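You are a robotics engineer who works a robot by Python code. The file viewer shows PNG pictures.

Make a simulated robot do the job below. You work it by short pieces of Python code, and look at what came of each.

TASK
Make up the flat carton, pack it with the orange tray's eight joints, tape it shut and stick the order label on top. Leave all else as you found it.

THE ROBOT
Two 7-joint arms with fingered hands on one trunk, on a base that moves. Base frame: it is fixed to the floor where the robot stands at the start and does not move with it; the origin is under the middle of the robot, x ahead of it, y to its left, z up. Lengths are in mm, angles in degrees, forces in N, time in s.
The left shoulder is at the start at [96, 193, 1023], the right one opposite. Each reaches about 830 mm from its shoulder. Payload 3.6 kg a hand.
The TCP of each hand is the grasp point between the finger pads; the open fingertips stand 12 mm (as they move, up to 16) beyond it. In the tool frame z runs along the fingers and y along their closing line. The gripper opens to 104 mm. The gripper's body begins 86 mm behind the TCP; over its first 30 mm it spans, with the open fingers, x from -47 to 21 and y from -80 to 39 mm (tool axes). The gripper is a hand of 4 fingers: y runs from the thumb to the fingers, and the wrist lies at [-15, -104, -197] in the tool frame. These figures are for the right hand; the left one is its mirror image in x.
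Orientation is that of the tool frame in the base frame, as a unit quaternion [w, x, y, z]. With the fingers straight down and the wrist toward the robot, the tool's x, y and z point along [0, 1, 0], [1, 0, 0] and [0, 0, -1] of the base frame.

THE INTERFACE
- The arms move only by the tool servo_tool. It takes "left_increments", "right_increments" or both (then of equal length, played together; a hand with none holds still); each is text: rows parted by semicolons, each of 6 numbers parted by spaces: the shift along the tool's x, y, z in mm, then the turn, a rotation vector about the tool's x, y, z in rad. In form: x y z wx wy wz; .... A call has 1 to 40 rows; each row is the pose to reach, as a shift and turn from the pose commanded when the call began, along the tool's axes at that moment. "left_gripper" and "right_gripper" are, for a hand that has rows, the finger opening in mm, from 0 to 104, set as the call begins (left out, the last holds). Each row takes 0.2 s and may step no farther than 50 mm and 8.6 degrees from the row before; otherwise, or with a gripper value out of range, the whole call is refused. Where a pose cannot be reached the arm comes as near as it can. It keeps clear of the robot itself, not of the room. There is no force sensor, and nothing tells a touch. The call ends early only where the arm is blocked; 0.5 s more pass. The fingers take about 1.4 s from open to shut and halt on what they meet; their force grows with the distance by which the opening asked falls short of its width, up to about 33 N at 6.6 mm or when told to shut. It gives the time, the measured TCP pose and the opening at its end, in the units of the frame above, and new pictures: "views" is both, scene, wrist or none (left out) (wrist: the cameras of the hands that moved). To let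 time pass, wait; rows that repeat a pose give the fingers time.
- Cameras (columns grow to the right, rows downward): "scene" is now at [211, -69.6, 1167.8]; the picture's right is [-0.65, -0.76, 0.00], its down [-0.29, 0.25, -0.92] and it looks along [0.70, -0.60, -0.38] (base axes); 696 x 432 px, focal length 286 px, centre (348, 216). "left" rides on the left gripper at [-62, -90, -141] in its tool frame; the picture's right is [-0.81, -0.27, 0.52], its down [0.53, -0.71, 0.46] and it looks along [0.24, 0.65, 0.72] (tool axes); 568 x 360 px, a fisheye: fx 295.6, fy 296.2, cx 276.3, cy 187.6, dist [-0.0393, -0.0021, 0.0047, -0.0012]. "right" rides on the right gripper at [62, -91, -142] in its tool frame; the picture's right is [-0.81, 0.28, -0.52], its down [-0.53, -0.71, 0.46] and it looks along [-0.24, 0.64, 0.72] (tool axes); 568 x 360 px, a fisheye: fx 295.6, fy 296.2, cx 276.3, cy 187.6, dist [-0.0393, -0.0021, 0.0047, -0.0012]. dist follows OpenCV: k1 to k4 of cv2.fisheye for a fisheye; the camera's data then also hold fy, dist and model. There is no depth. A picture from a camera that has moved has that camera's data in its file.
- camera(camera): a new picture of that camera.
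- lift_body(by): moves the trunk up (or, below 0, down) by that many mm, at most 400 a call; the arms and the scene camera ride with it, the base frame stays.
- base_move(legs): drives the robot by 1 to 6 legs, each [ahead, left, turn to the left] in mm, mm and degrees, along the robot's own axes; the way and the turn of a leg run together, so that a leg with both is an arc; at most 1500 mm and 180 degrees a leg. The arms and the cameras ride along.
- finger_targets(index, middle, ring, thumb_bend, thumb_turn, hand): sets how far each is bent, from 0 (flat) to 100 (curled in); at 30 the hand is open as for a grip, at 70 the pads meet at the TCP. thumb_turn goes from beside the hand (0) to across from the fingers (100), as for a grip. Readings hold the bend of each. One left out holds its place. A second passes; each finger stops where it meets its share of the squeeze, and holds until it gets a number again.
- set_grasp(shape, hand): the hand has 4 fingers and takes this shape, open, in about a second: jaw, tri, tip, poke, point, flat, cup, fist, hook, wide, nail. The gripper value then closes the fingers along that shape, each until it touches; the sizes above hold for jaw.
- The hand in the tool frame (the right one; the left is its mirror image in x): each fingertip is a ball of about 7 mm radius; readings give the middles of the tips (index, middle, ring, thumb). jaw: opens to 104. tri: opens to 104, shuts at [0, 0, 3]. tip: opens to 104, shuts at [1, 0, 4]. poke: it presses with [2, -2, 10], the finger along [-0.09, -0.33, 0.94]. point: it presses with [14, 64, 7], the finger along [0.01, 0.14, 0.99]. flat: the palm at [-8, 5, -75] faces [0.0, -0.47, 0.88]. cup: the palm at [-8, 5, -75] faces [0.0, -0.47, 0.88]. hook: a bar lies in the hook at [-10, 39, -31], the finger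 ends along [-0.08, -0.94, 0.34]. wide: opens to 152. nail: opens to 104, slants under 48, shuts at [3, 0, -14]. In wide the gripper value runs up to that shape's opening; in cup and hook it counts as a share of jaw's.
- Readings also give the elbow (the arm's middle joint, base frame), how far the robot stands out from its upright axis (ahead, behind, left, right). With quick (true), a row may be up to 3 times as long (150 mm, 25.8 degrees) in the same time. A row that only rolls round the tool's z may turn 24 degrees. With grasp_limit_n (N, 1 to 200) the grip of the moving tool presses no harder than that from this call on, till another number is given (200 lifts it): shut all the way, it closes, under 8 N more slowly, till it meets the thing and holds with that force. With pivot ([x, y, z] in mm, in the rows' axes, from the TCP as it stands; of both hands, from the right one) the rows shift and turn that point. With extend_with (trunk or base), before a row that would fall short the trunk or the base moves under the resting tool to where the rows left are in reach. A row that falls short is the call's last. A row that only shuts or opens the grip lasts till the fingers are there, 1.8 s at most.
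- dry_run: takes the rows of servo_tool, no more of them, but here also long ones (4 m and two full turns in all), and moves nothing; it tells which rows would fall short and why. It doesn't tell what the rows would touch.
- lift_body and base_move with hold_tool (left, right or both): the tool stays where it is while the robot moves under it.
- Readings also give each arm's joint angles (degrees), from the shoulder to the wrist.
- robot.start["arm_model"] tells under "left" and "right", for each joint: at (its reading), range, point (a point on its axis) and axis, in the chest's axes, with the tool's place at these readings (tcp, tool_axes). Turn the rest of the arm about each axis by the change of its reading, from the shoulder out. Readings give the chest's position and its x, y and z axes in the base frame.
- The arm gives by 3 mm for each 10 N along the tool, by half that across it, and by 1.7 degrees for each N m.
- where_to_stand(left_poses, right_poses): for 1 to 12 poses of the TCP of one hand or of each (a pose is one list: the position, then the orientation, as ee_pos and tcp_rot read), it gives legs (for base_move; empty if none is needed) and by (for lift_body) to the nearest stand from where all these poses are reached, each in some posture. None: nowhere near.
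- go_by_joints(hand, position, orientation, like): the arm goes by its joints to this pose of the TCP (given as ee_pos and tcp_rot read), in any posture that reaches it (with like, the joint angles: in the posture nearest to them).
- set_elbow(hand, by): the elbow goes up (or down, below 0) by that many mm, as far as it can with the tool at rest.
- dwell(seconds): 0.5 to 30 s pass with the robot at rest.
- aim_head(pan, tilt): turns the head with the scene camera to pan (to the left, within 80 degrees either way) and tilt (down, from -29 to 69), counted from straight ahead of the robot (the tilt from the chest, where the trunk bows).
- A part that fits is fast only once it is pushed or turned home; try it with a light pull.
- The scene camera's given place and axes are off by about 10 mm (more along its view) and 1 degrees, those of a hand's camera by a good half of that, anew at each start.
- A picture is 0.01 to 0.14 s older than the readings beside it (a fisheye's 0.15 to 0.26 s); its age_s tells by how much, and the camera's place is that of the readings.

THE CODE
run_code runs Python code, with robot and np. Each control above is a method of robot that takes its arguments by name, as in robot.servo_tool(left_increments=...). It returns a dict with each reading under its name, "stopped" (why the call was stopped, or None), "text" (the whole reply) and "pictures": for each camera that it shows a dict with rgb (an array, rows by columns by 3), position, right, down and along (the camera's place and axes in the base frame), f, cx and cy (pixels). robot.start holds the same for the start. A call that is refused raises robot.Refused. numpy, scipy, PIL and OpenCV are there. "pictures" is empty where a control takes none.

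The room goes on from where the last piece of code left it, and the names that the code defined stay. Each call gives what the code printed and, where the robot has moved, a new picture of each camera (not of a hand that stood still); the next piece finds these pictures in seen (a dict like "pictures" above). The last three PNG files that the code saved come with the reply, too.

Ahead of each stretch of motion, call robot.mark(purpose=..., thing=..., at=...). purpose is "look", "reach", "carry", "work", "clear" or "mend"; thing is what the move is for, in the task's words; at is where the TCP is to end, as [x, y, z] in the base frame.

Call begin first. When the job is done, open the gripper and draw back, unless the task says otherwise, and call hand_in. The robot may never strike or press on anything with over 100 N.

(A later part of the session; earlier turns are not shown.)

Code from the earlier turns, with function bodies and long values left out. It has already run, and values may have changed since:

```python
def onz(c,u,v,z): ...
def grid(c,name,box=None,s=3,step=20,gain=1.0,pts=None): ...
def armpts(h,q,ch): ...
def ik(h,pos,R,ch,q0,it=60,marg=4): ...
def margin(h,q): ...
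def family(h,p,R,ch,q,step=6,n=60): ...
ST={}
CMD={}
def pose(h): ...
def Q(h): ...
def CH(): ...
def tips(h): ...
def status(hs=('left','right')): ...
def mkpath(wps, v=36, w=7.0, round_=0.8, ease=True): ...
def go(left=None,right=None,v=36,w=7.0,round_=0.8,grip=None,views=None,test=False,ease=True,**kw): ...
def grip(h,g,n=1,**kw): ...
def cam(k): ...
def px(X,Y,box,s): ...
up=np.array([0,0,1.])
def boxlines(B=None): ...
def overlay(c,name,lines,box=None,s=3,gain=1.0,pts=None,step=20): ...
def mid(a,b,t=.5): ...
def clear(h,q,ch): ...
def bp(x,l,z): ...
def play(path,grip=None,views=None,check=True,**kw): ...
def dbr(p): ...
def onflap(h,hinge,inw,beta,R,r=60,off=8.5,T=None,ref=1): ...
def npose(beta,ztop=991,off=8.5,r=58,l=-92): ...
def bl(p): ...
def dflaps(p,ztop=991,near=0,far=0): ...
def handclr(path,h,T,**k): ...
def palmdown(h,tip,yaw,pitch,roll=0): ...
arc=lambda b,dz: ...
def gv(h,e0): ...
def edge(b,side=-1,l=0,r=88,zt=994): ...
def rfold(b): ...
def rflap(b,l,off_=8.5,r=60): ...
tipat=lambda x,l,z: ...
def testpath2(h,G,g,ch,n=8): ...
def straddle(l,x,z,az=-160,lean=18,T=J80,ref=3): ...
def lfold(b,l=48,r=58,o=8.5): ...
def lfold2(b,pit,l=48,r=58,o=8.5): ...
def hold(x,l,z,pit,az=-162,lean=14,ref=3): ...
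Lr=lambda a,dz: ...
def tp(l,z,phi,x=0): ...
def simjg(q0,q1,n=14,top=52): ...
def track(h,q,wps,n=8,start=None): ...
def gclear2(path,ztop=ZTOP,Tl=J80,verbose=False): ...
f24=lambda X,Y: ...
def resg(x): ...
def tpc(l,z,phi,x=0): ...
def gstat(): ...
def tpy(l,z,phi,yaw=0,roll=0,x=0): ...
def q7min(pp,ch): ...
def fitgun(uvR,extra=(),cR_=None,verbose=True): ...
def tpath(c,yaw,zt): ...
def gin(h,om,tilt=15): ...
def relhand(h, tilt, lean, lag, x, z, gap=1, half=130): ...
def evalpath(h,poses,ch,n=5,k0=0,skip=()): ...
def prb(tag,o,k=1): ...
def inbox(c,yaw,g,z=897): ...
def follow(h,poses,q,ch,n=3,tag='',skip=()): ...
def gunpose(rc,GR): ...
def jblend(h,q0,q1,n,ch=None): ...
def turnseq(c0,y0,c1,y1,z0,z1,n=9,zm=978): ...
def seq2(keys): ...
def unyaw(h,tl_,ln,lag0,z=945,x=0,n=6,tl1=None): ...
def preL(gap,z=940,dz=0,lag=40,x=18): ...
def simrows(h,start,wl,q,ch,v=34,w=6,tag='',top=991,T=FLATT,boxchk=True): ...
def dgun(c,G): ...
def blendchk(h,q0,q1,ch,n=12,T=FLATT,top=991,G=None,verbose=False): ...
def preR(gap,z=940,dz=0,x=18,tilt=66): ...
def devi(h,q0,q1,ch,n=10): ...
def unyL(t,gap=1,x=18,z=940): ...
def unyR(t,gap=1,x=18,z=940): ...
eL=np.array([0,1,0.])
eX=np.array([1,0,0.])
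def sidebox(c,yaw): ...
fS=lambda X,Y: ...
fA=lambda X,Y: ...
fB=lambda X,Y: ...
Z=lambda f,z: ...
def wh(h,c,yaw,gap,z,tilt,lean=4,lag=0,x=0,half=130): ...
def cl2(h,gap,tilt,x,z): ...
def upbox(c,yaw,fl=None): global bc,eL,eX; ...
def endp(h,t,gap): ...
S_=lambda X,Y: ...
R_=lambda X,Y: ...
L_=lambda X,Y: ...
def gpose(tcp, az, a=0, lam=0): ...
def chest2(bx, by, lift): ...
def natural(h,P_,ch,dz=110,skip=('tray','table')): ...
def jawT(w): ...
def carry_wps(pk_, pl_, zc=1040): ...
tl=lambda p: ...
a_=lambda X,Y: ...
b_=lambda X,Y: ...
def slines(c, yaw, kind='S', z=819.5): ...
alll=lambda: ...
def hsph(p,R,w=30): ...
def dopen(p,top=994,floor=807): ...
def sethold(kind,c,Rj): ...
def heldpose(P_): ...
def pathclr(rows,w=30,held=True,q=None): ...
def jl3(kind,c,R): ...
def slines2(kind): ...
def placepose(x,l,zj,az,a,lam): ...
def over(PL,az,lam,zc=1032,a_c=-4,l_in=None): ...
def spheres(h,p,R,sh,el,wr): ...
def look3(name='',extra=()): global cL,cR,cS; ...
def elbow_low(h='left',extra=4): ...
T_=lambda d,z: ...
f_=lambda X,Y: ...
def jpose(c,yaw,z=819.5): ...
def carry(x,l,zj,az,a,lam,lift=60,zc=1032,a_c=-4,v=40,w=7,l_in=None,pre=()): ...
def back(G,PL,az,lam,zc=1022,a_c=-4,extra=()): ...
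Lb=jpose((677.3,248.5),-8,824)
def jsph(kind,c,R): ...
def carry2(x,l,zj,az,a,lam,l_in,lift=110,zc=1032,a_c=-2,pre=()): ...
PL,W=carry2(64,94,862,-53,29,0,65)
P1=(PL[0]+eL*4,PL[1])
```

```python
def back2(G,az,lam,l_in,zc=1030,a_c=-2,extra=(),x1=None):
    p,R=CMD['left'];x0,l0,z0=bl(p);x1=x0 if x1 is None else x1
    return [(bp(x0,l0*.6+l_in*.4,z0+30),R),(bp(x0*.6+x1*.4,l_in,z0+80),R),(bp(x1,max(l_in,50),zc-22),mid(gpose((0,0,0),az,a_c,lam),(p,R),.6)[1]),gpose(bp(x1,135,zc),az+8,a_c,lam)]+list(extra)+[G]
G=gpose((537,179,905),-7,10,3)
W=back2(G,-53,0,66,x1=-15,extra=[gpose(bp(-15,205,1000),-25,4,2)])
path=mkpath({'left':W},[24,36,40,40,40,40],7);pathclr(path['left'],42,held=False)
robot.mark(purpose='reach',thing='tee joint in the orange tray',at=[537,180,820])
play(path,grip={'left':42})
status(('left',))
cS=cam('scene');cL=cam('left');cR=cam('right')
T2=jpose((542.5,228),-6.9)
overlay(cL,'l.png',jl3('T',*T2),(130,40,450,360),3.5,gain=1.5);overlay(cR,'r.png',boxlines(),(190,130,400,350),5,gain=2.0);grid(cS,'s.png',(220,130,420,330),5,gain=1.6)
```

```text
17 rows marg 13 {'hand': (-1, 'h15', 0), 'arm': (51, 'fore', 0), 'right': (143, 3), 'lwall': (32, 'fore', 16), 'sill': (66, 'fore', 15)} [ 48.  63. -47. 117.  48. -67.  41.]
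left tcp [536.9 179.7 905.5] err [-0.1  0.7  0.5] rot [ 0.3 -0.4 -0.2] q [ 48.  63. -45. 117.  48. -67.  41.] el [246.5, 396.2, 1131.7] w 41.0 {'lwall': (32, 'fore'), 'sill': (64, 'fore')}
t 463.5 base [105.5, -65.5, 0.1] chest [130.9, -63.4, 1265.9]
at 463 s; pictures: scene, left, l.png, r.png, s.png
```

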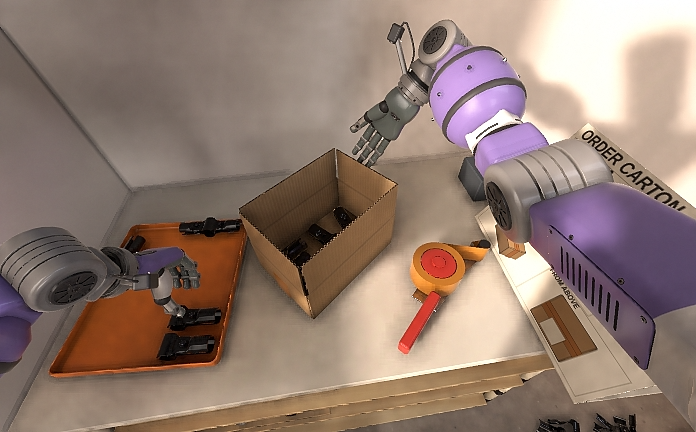

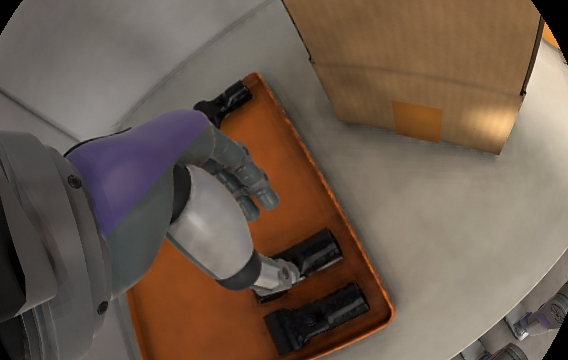

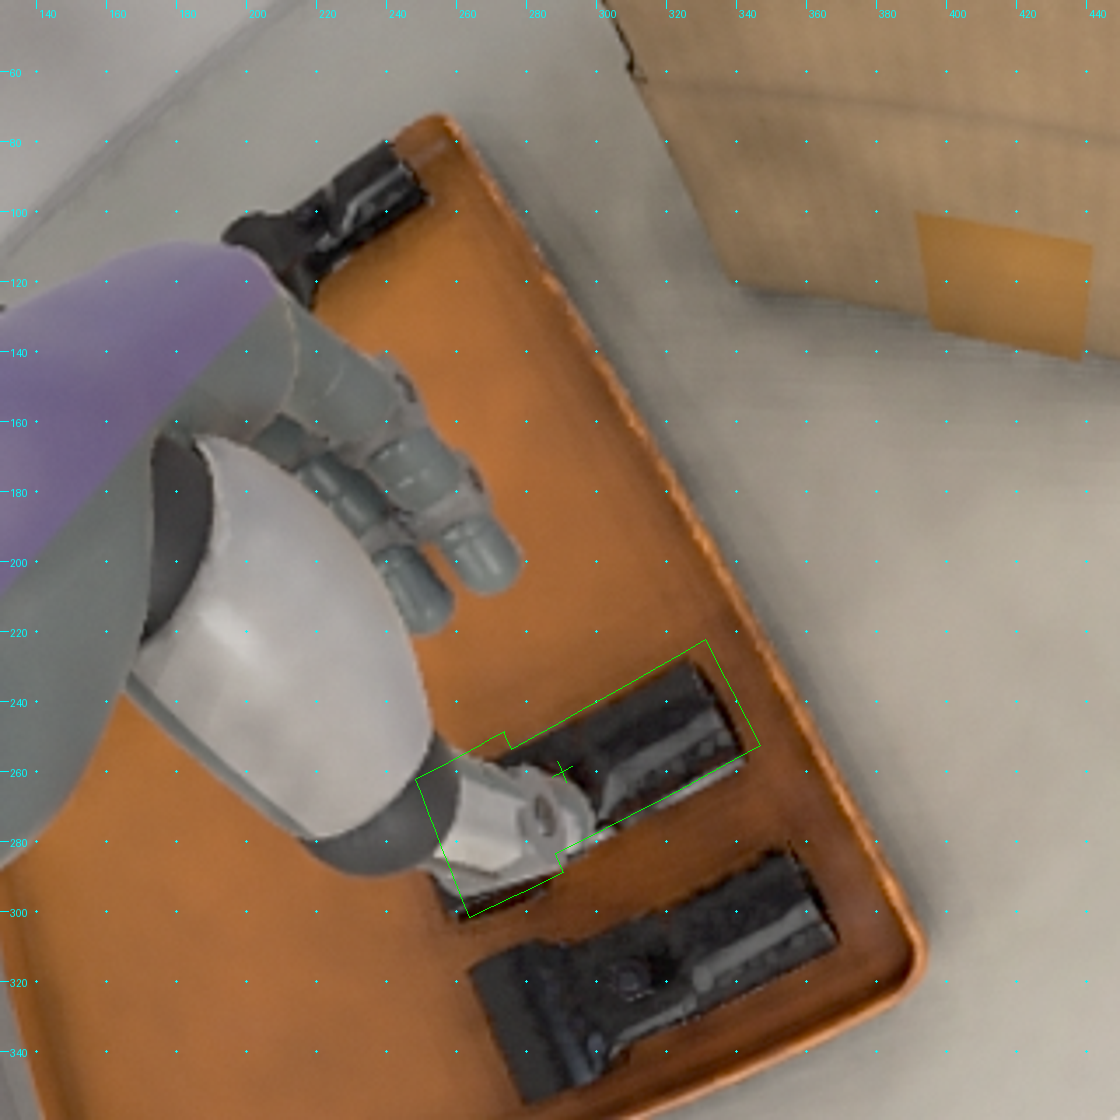

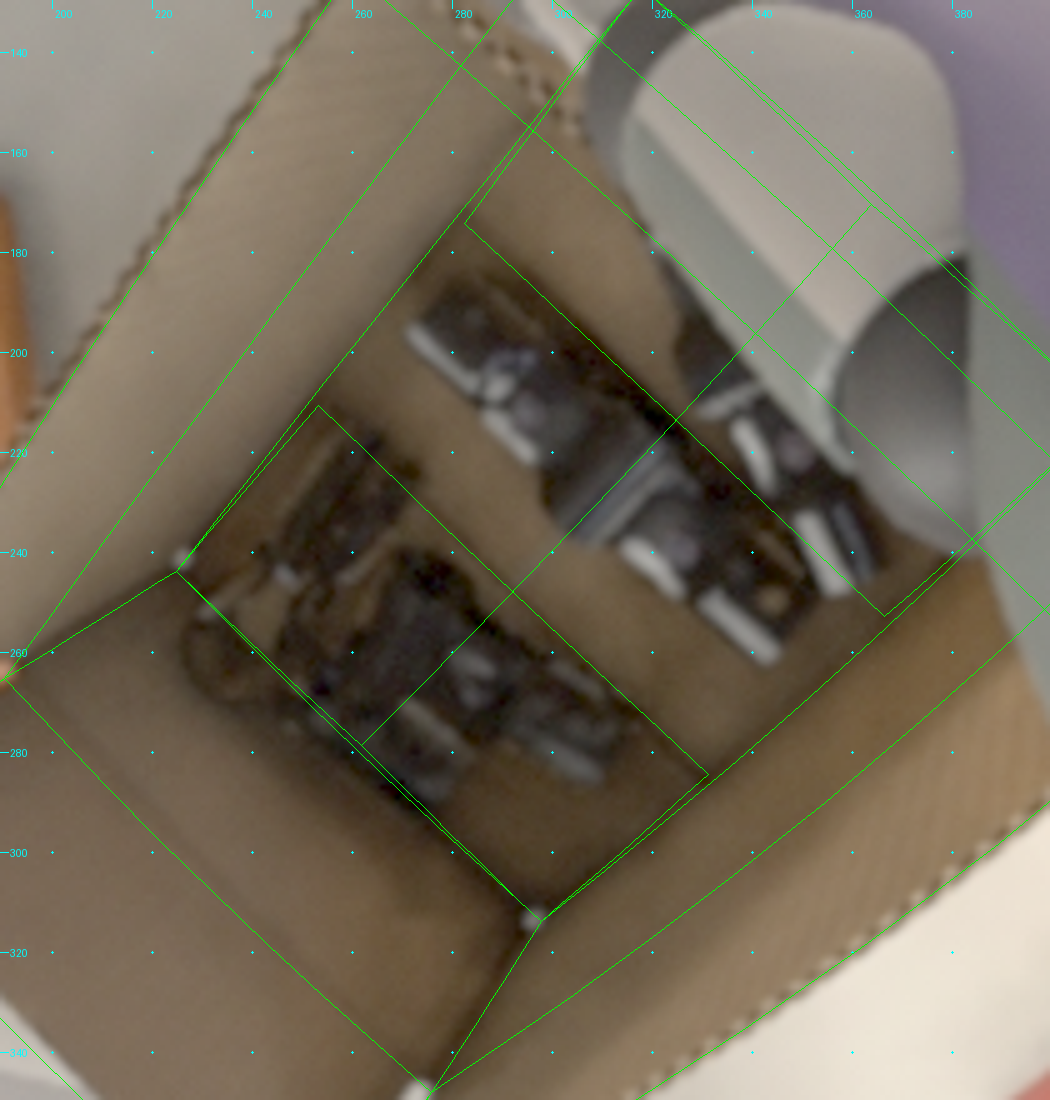

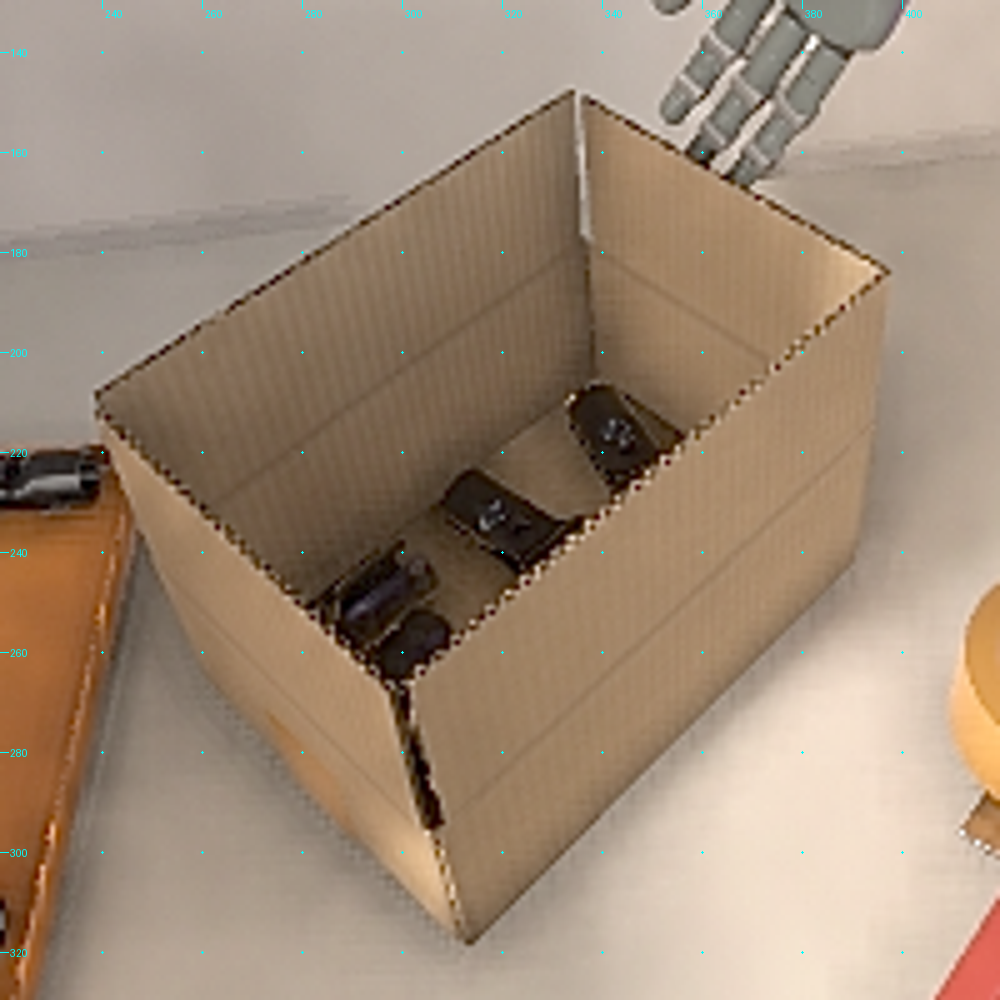

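```python
B=(130,40);s=3.5
for n,(X,Y,z) in dict(T2a=(692,660,824),T2b=(746,757,824),T2h=(458,918,822),T1a=(785,848,824),T1b=(838,940,824),T1h1=(470,970,830),T1h2=(525,1103,826),T1bolt=(630,977,838),rim1=(650,1110,818),rim2=(905,990,818),rimc=(922,955,818),rimb=(440,116,818)).items():
    print(n,np.round(onz(cL,*px(X,Y,B,s),z),1))
T2=jpose((541.5,232.5),-6.8)
pg=T2[0]+T2[1]@[0,-46,0];print(pg)
G=gpose(pg+[0,0,0.5],-6.8,10,3)
path=go(left=[G],v=28,test=True)
pathclr(path['left'],42,held=False)
F=family('left',*CMD['left'],CH(),Q('left'),step=10,n=14)
for f in F: print(np.round(f),np.round(armpts('left',f,CH())[3]),clear('left',f,CH())['lwall'],clear('left',f,CH())['sill'],round(margin('left',f)))
```

```text
T2a [545.2 155.7 824. ]
T2b [516.  158.2 824. ]
T2h [523.8 246.3 822. ]
T1a [491.3 162.6 824. ]
T1b [464.8 164.1 824. ]
T1h1 [507.8 246.8 830. ]
T1h2 [469.8 253.3 826. ]
T1bolt [483.8 207.9 838. ]
rim1 [452.5 227.8 818. ]
rim2 [444.7 158.  818. ]
rimc [449.6 150.  818. ]
rimb [784.5 113.1 818. ]
[536.1 186.8 819.5]
pred left 6 rows err 0.4 marg 27 q [ 41.  58. -49. 107.  41. -56.  39.] {'lwall': (34, 'fore', 0), 'sill': (43, 'fore', 5), 'tray': (30, 'palm', 5)}
dry: every row is in reach
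left fingertips at the last pose, as now bent (base frame): [[562.0, 177.0, 813.0], [564.0, 193.0, 812.0], [568.0, 210.0, 814.0], [507.0, 190.0, 823.0]]
6 rows marg 27 {'hand': (100, 'h4', 0), 'arm': (224, 'fore', 5), 'right': (372, 5), 'lwall': (34, 'fore', 0), 'sill': (43, 'fore', 5)} [ 41.  58. -49. 107.  41. -56.  39.]
[ 48.  63. -45. 117.  48. -67.  41.] [ 247.  397. 1129.] (32, 'fore') (64, 'fore') 27
[ 53.  64. -52. 117.  49. -65.  44.] [ 253.  401. 1143.] (28, 'fore') (76, 'fore') 27
[ 59.  66. -60. 117.  50. -62.  46.] [ 258.  404. 1156.] (24, 'fore') (88, 'fore') 27
[ 65.  67. -67. 117.  50. -60.  48.] [ 263.  407. 1168.] (22, 'fore') (99, 'fore') 27
[ 71.  68. -74. 117.  51. -58.  50.] [ 268.  408. 1180.] (20, 'fore') (110, 'fore') 27
[ 77.  69. -82. 117.  51. -56.  52.] [ 273.  409. 1191.] (19, 'fore') (120, 'fore') 27
[ 83.  69. -89. 117.  51. -54.  54.] [ 277.  410. 1201.] (19, 'fore') (131, 'fore') 27
[ 89.  69. -96. 117.  51. -53.  55.] [ 282.  409. 1212.] (19, 'fore') (141, 'fore') 27
[  96.   68. -104.  117.   51.  -51.   57.] [ 287.  409. 1222.] (19, 'fore') (152, 'fore') 27
[ 102.   68. -111.  117.   52.  -49.   59.] [ 292.  407. 1233.] (21, 'fore') (163, 'fore') 27
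[ 108.   67. -118.  117.   51.  -46.   62.] [ 298.  405. 1245.] (23, 'fore') (173, 'fore') 27
[ 114.   65. -125.  117.   51.  -44.   64.] [ 304.  402. 1257.] (25, 'fore') (179, 'fore') 22
[ 119.   63. -133.  117.   51.  -42.   67.] [ 311.  398. 1271.] (30, 'fore') (186, 'fore') 14
[ 124.   61. -139.  117.   50.  -39.   71.] [ 319.  392. 1285.] (35, 'fore') (194, 'fore') 8
[ 128.   58. -145.  117.   49.  -36.   75.] [ 327.  385. 1298.] (42, 'fore') (202, 'fore') 2
[ 43.  60. -38. 117.  47. -70.  38.] [ 242.  389. 1111.] (40, 'fore') (51, 'fore') 27
[ 38.  56. -32. 117.  46. -74.  35.] [ 237.  380. 1093.] (49, 'fore') (40, 'fore') 27
[ 34.  52. -25. 117.  44. -77.  31.] [ 231.  368. 1074.] (62, 'fore') (35, 'fore') 27
[ 31.  47. -20. 117.  42. -81.  27.] [ 226.  352. 1053.] (77, 'fore') (38, 'fore') 27
[ 29.  42. -14. 117.  39. -85.  23.] [ 222.  334. 1034.] (96, 'fore') (50, 'fore') 27
[ 28.  37.  -9. 117.  36. -88.  18.] [ 220.  313. 1015.] (117, 'fore') (69, 'fore') 27
[ 27.  31.  -5. 117.  33. -92.  13.] [219. 289. 999.] (141, 'fore') (93, 'fore') 23
[ 26.  26.  -1. 117.  30. -95.   8.] [219. 263. 985.] (167, 'fore') (119, 'fore') 20
[ 26.  20.   3. 117.  26. -98.   2.] [221. 237. 974.] (193, 'fore') (145, 'fore') 17
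[  27.   14.    7.  117.   22. -100.   -3.] [225. 209. 966.] (206, 'fore') (173, 'fore') 15
[  28.    9.   10.  117.   17. -102.   -9.] [230. 182. 961.] (216, 'fore') (190, 'fore') 13
[  29.    3.   14.  117.   13. -104.  -15.] [236. 155. 959.] (219, 'fore') (203, 'fore') 11
[  30.   -2.   18.  117.    8. -105.  -21.] [243. 128. 961.] (219, 'fore') (216, 'fore') 10
[  32.   -7.   22.  117.    4. -105.  -26.] [252. 102. 965.] (219, 'fore') (228, 'fore') 10
at 463 s; pictures: scene
```

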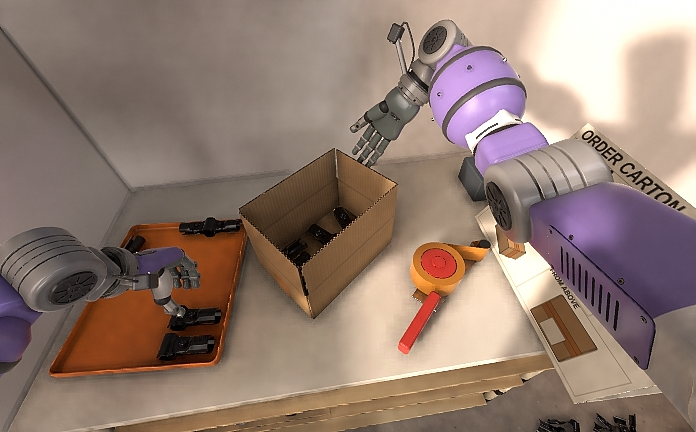

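```python
T2=jpose((539.8,233),-6.8)
pg=T2[0]+T2[1]@[0,-48,0]
G=gpose(pg+[0.5,-0.5,0],-6.8,10,3)
robot.mark(purpose='reach',thing='tee joint in the orange tray',at=[float(x) for x in G[0]])
go(left=[(G[0]+up*35,G[1]),G],v=28)
print(pose('left')[0],tips('left'))
e=pose('left')[0]-G[0]
if abs(e[2])<3.5:
    grip('left',0,n=3,grasp_limit_n=28)
status(('left',));print(tips('left'))
cL=cam('left');overlay(cL,'l.png',jl3('T',*T2),(130,40,450,360),3.5,gain=1.5)
```

```text
[535.1 185.2 821.5] [[561.4 175.9 812.6]
 [562.7 192.1 812.8]
 [567.6 209.3 814.3]
 [506.7 188.7 823.2]]
left tcp [535.2 185.1 821.5] err [0.6 0.3 2. ] rot [ 0.1 -0.4 -0.7] q [ 42.  58. -50. 108.  40. -56.  40.] el [239.0, 381.6, 1099.0] w 23.4 {'lwall': (47, 'fore'), 'sill': (44, 'fore'), 'tray': (32, 'palm')}
t 466.7 base [105.5, -65.5, 0.1] chest [130.8, -63.5, 1266.3]
[[553.9 177.4 813.9]
 [555.8 194.1 813.5]
 [558.5 209.  818.1]
 [516.1 186.4 821.3]]
at 467 s; pictures: scene, left, l.png
```

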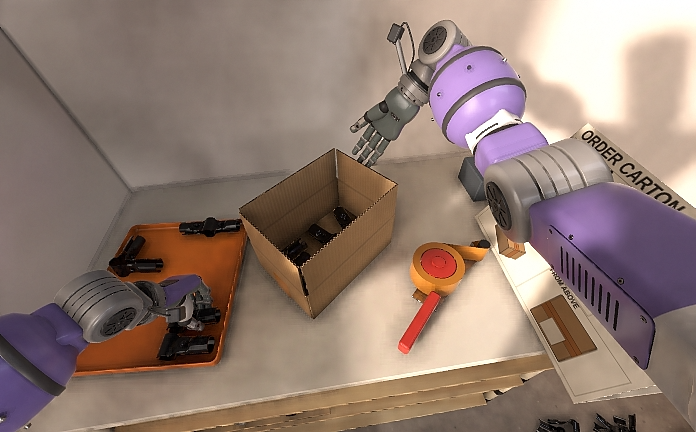

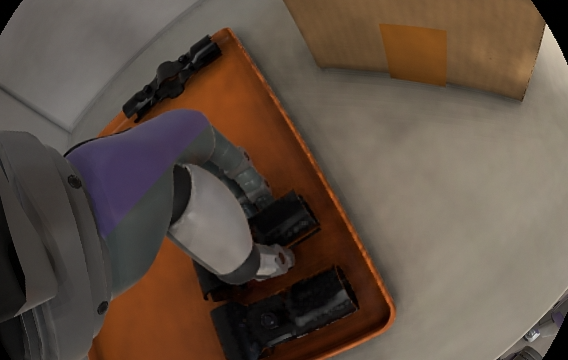

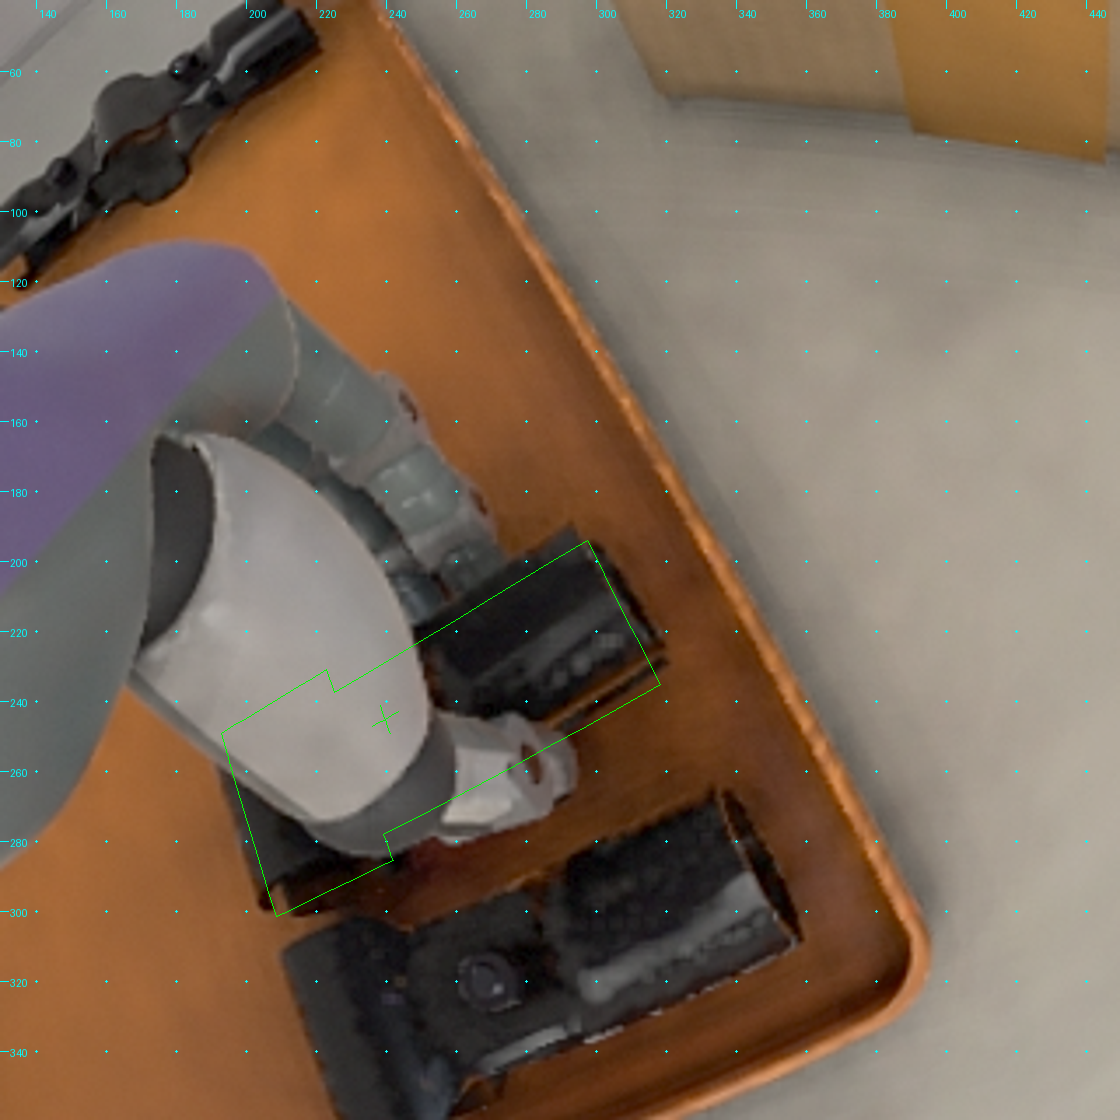

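```python
sethold('T',T2[0]+[1,0,0],T2[1])
for a,lam in((22,3),(26,3),(26,-2),(26,8)):
    PL,W=carry2(-3,86,866,-53,a,lam,62)
    W[1]=(W[1][0]+eX*25,W[1][1]);W[2]=(W[2][0]+eX*22,W[2][1]);W[3]=(W[3][0]+eX*18,W[3][1]);W[4]=(W[4][0]+eX*12,W[4][1])
    print(a,lam,bl(PL[0]));path=mkpath({'left':W},40,7);pathclr(path['left'],34)
    c,R=heldpose(PL);print([ (bl(c+R@np.array(v))) for v in((0,-76.5,0),(0,14,0),(21.5,0,0),(-21.5,0,0))])
```

```text
22 3 [-51.  86. 868.]
17 rows marg 7 {'hand': (11, 'h17', 16), 'arm': (54, 'fore', 16), 'right': (146, 12), 'joint': (7, 'j', 15), 'lwall': (25, 'fore', 4), 'sill': (46, 'fore', 0)} [ 70.  22. -68.  89.  57. -79.   6.]
[array([-79.,  87., 866.]), array([ 11.,  86., 866.]), array([ -3.,  65., 861.]), array([ -3., 107., 871.])]
26 3 [-51.  86. 868.]
18 rows marg 7 {'hand': (13, 'h17', 17), 'arm': (48, 'fore', 17), 'right': (143, 13), 'joint': (7, 'j', 16), 'lwall': (25, 'fore', 4), 'sill': (46, 'fore', 0)} [ 72.  20. -70.  85.  58. -82.   5.]
[array([-79.,  87., 866.]), array([ 11.,  86., 866.]), array([ -3.,  65., 860.]), array([ -3., 107., 872.])]
26 -2 [-51.  86. 864.]
18 rows marg 5 {'hand': (9, 'h23', 16), 'arm': (45, 'fore', 17), 'right': (143, 13), 'joint': (7, 'j', 16), 'lwall': (26, 'fore', 3), 'sill': (46, 'fore', 0)} [ 72.  19. -71.  88.  52. -83.   8.]
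[array([-79.,  87., 859.]), array([ 11.,  86., 867.]), array([ -3.,  65., 860.]), array([ -3., 107., 872.])]
26 8 [-51.  86. 872.]
18 rows marg 9 {'hand': (13, 'h17', 17), 'arm': (49, 'fore', 17), 'right': (142, 14), 'joint': (7, 'j', 16), 'lwall': (24, 'fore', 4), 'sill': (46, 'fore', 0)} [ 73.  20. -68.  82.  64. -81.   2.]
[array([-79.,  87., 873.]), array([ 11.,  86., 865.]), array([ -4.,  65., 860.]), array([ -2., 107., 872.])]
at 467 s; pictures: none, as the robot has not moved
```

```python
def carry3(x,l,zj,az,a,lam,l_in,x_c=None,lift=100,zc=1030,a_c=-2,lam_c=None,pre=(),az1=20):
    PL=placepose(x,l,zj,az,a,lam);x0,l0,z0=bl(PL[0]);p,R=CMD['left'];xc=x0-5 if x_c is None else x_c;lc=lam if lam_c is None else lam_c
    W=[(p+up*lift,R)]+list(pre)+[gpose(bp(xc-4,205,zc-8),az+az1,a_c,lc),gpose(bp(xc,135,zc+2),az+6,a_c,lc),
       (bp(xc,max(l_in,40),zc-18),mid(gpose((0,0,0),az,a_c,lc),PL,.6)[1]),(bp((xc+x0)/2,l_in,z0+75),PL[1]),(bp(x0*.85+xc*.15,l0*.7+l_in*.3,z0+22),PL[1]),PL]
    return PL,W
def qtrace(rows,q=None):
    q=Q('left') if q is None else q
    for P_ in rows:
        q,e=ik('left',*P_,CH(),q,it=20,marg=1);c=clear('left',q,CH());print(bl(P_[0]),np.round(q),round(margin('left',q)),c['lwall'][0],c['sill'][0])
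print(robot.start['arm_model']['left']['range'])
PL,W=carry3(-3,86,866,-53,24,3,62,x_c=-5,a_c=8)
path=mkpath({'left':W},40,7);pathclr(path['left'],34);qtrace(path['left'])
```

```text
[[-66.0, 170.0], [-23.0, 147.0], [-147.0, 147.0], [2.0, 144.0], [-164.0, 164.0], [-115.0, 115.0], [-172.0, 172.0]]
17 rows marg 18 {'hand': (12, 'h17', 16), 'arm': (50, 'fore', 16), 'right': (144, 12), 'joint': (7, 'j', 16), 'lwall': (29, 'fore', 3), 'sill': (46, 'fore', 0)} [ 71.  21. -68.  87.  57. -81.   5.]
[ 71. 283. 828.] [ 42.  59. -50. 108.  41. -57.  40.] 36 45 46
[ 71. 283. 855.] [ 44.  61. -48. 112.  44. -60.  41.] 32 39 53
[ 71. 282. 893.] [ 47.  63. -47. 116.  47. -65.  41.] 28 31 64
[ 63. 275. 926.] [ 50.  64. -45. 120.  51. -69.  40.] 24 29 71
[ 45. 258. 953.] [ 54.  62. -45. 123.  54. -73.  37.] 21 33 74
[ 25. 238. 978.] [ 58.  59. -45. 125.  58. -77.  33.] 19 41 75
[   6.  219. 1003.] [ 62.  56. -46. 126.  61. -81.  30.] 18 52 81
[  -6.  194. 1021.] [ 67.  51. -47. 124.  64. -84.  26.] 20 70 94
[  -7.  163. 1028.] [ 71.  45. -49. 118.  66. -85.  19.] 26 93 116
[  -5.  129. 1028.] [ 75.  38. -51. 110.  67. -86.  13.] 29 124 149
[  -5.   93. 1020.] [ 79.  29. -55.  99.  67. -88.   8.] 27 163 193
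[  -9.   68. 1002.] [ 81.  23. -59.  90.  66. -89.   4.] 26 196 227
[-19.  62. 971.] [ 80.  20. -62.  86.  64. -89.   4.] 26 213 237
[-30.  66. 935.] [ 78.  19. -64.  85.  62. -87.   4.] 28 219 233
[-41.  75. 901.] [ 74.  20. -66.  86.  59. -84.   5.] 31 216 219
[-49.  83. 876.] [ 71.  20. -67.  87.  57. -82.   5.] 33 212 209
[-51.  86. 868.] [ 71.  21. -68.  87.  57. -81.   5.] 34 211 206
at 467 s; pictures: none, as the robot has not moved
```

```python
PL,W=carry3(-2,86,866,-53,24,3,62,x_c=-5,a_c=8,lift=85)
path=mkpath({'left':W},[36,40,40,40,36,30,18],7);pathclr(path['left'],34)
robot.mark(purpose='carry',thing='tee joint into the carton',at=[float(x) for x in PL[0]])
play(path)
status(('left',));print(bl(pose('left')[0]),[bl(t) for t in tips('left')])
look3(extra=jl3('T',*heldpose(pose('left'))))
```

```text
18 rows marg 18 {'hand': (12, 'h17', 17), 'arm': (50, 'fore', 17), 'right': (143, 12), 'joint': (8, 'j', 17), 'lwall': (31, 'fore', 3), 'sill': (46, 'fore', 0)} [ 71.  21. -68.  87.  57. -81.   5.]
left tcp [557.7 -45.8 868.6] err [-0.2 -0.5  0.6] rot [-0.2 -0.3 -0.1] q [ 71.  21. -68.  87.  57. -81.   5.] el [396.0, 215.8, 1083.9] w 23.1 {}
t 470.8 base [105.5, -65.5, 0.1] chest [131.0, -63.4, 1266.3]
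[-51.  86. 869.] [array([-59.,  69., 857.]), array([-42.,  69., 856.]), array([-24.,  67., 859.]), array([-51., 104., 874.])]
at 471 s; pictures: scene, left, s.png, r.png, l.png
```

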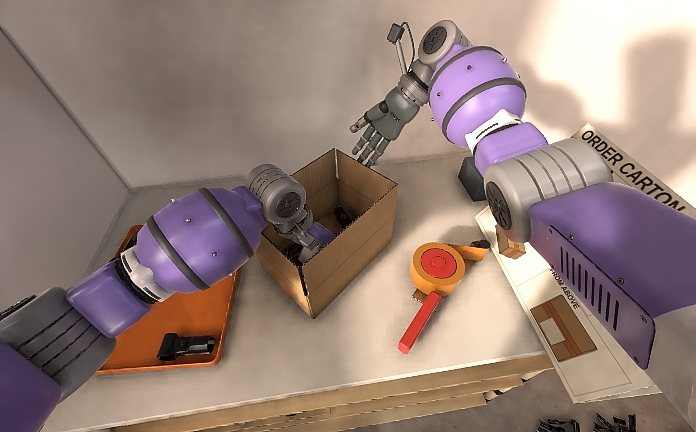

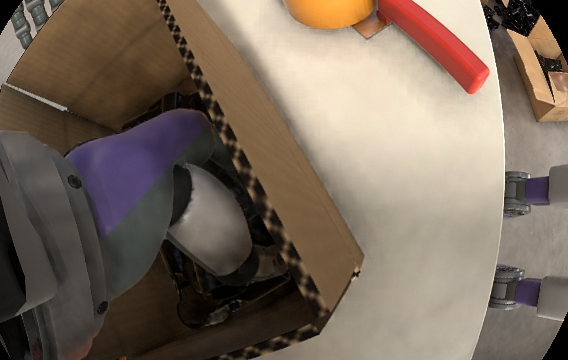

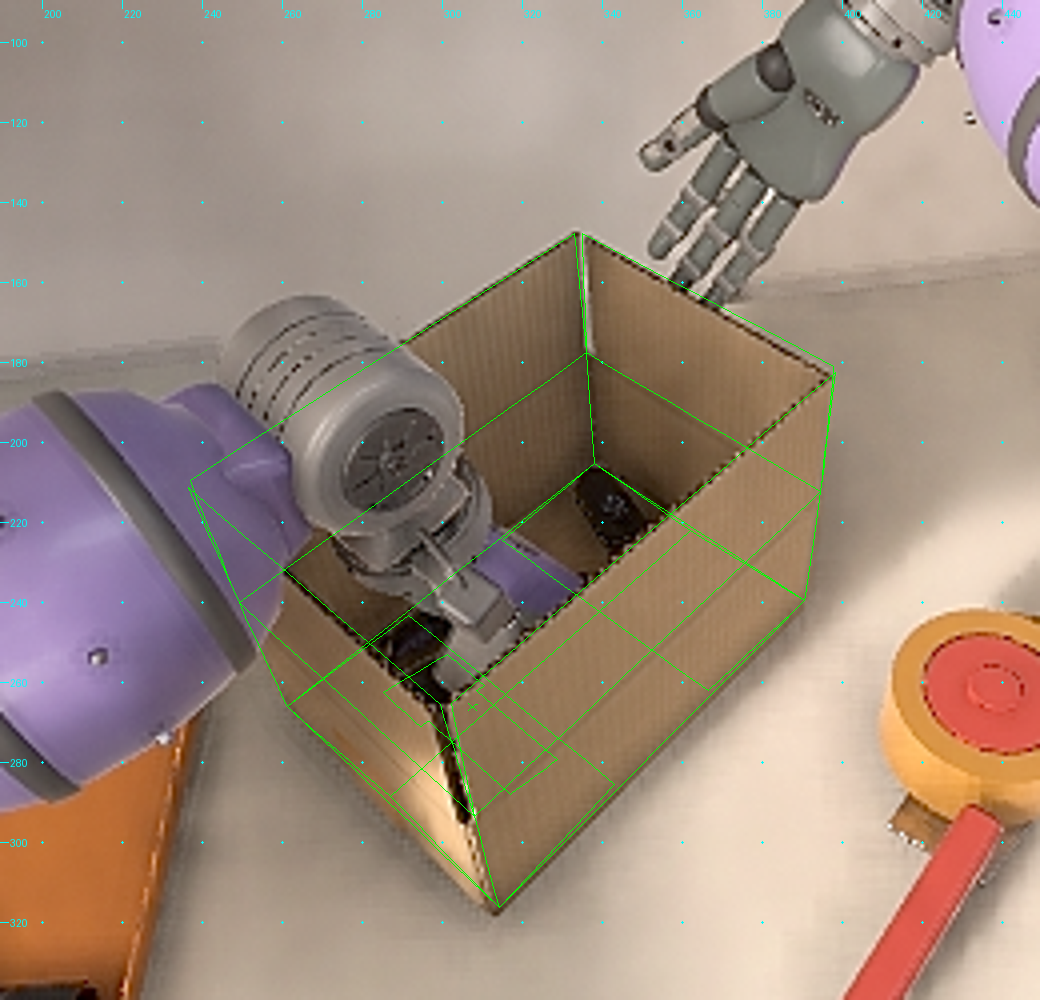

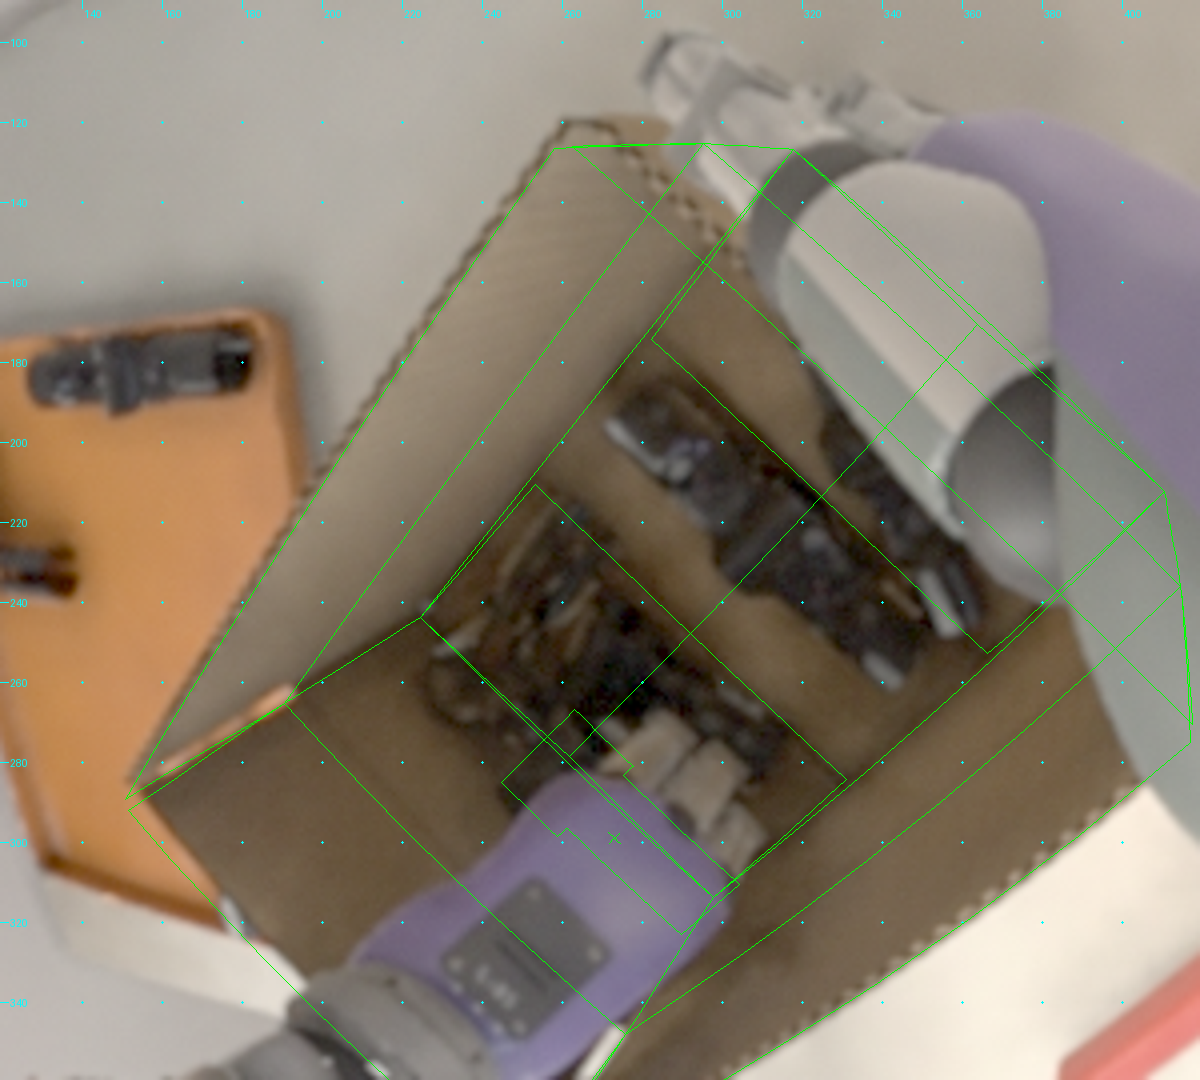

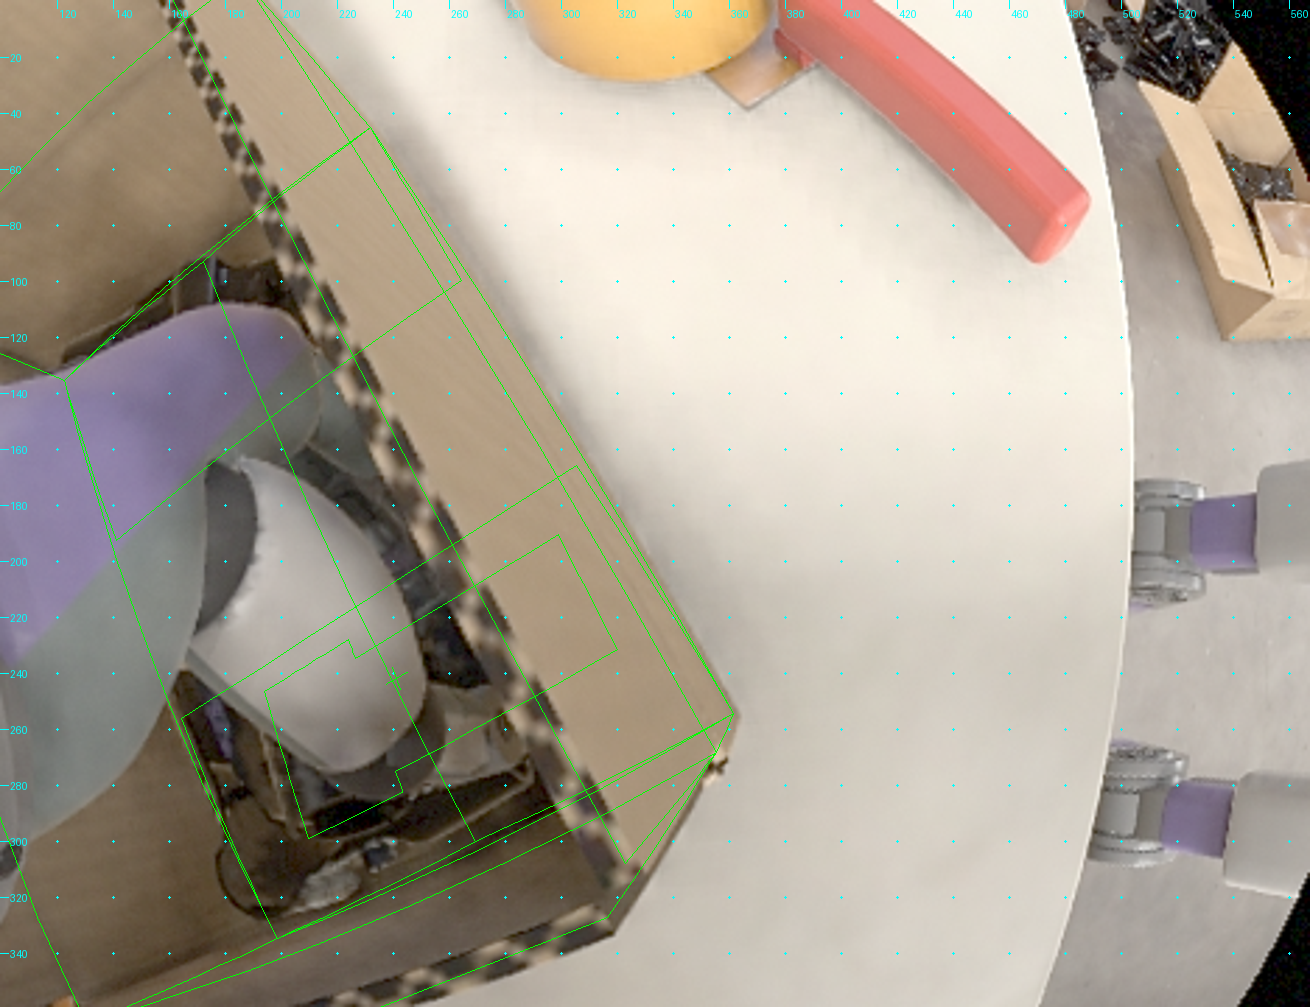

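```python
G=gpose((772,176,905),-7,8,3)
def exitpath(G,az,lam,l_in,x1,extra=(),zc=1028,a_c=8):
    return back2(G,az,lam,l_in,zc=zc,a_c=a_c,extra=extra,x1=x1)
robot.mark(purpose='clear',thing='tee joint in the carton',at=[float(x) for x in PL[0]-up*4])
P1=(PL[0]-up*4,PL[1])
play({'left':[P1,P1]},grip={'left':39})
print(ST['left_grip_width'],pose('left')[0]-P1[0])
W=exitpath(G,-53,3,66,10,extra=[gpose(bp(70,185,1018),-28,8,3),gpose((745,165,965),-12,8,3)])
path=mkpath({'left':W},[24,36,40,40,40,40,36],7);pathclr(path['left'],44,held=False);qtrace(path['left'])
cR=cam('right');overlay(cR,'r.png',boxlines(),(190,130,400,350),5,gain=2.0)
```

```text
33.3 [ 1.4 -0.3  2.1]
18 rows marg 27 {'hand': (10, 'h16', 0), 'arm': (50, 'fore', 0), 'right': (146, 3), 'lwall': (80, 'fore', 10), 'sill': (109, 'fore', 10)} [ 79.  26. -50.  46.  54. -60.   5.]
[-50.  84. 869.] [ 71.  20. -68.  86.  57. -81.   5.] 34 212 207
[-49.  80. 885.] [ 72.  20. -67.  87.  58. -83.   6.] 32 213 213
[-41.  74. 912.] [ 75.  20. -66.  86.  60. -85.   5.] 30 216 223
[-26.  68. 942.] [ 78.  20. -64.  85.  62. -87.   4.] 28 215 232
[ -9.  66. 974.] [ 81.  21. -61.  86.  65. -88.   2.] 27 207 233
[   6.   75. 1001.] [ 81.  25. -58.  90.  67. -88.   3.] 27 186 218
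[  10.  103. 1018.] [ 79.  32. -54. 100.  67. -86.   7.] 29 149 180
[  17.  134. 1025.] [ 75.  40. -51. 108.  67. -84.  12.] 31 115 142
[  36.  156. 1024.] [ 73.  44. -49. 111.  66. -82.  16.] 33 94 122
[  60.  174. 1019.] [ 71.  48. -47. 110.  64. -81.  19.] 34 81 111
[  89.  178. 1011.] [ 71.  48. -47. 106.  63. -80.  19.] 35 80 109
[ 123.  169. 1000.] [ 72.  45. -48.  97.  61. -78.  17.] 37 90 118
[157. 159. 988.] [ 74.  42. -48.  88.  59. -76.  15.] 39 105 132
[192. 149. 977.] [ 76.  38. -49.  77.  58. -73.  12.] 42 122 152
[222. 140. 960.] [ 78.  34. -49.  66.  56. -70.  10.] 45 141 173
[241. 135. 934.] [ 79.  30. -50.  56.  55. -65.   7.] 50 160 189
[251. 132. 912.] [ 79.  27. -50.  49.  54. -61.   6.] 47 174 202
[254. 131. 905.] [ 79.  26. -50.  46.  54. -60.   5.] 44 180 207
at 472 s; pictures: scene, left, r.png
```

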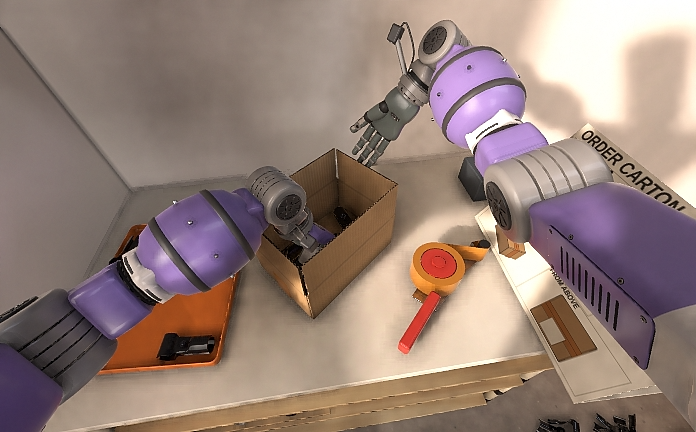

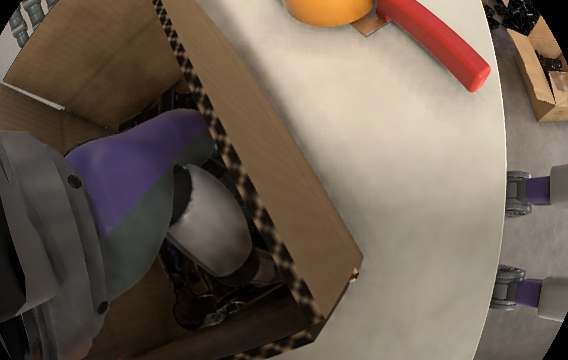

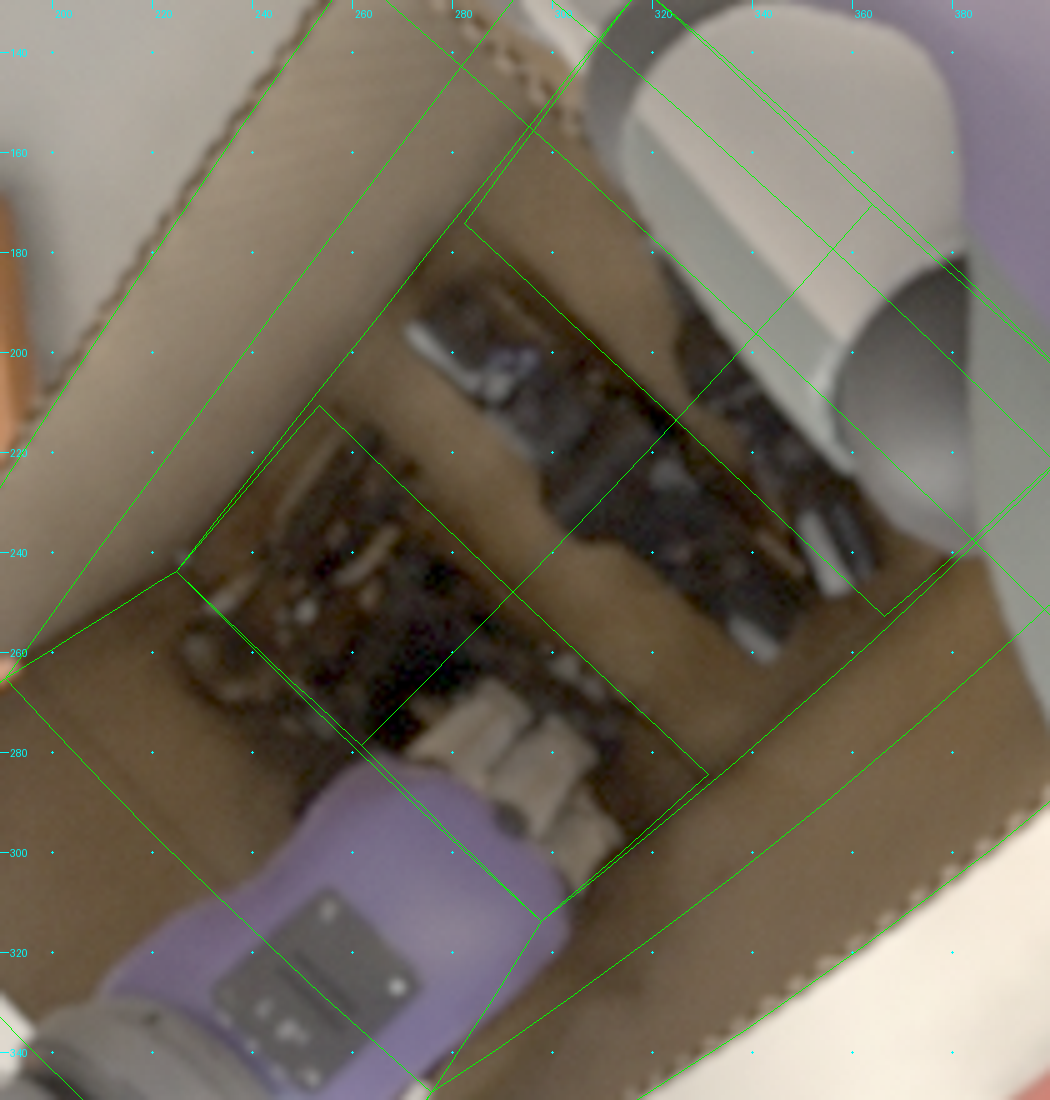

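```python
robot.mark(purpose='reach',thing='straight joint in the orange tray',at=[755,180,820])
play(path,grip={'left':46})
status(('left',))
cS=cam('scene');cL=cam('left');cR=cam('right')
S3=jpose((778,214),-7)
overlay(cL,'l.png',jl3('S',*S3),(130,100,410,360),4,gain=1.5);overlay(cR,'r.png',boxlines(),(190,130,400,350),5,gain=2.0);grid(cS,'s.png',(100,130,420,330),4,gain=1.6)
```

```text
left tcp [769.9 175.1 908.5] err [-2.1 -0.9  3.5] rot [ 0.1  0.1 -0.2] q [ 79.  26. -48.  47.  53. -61.   5.] el [411.9, 244.9, 1135.4] w 44.3 {}
t 475.8 base [105.5, -65.5, 0.1] chest [130.8, -63.4, 1266.2]
at 476 s; pictures: scene, left, l.png, r.png, s.png
```

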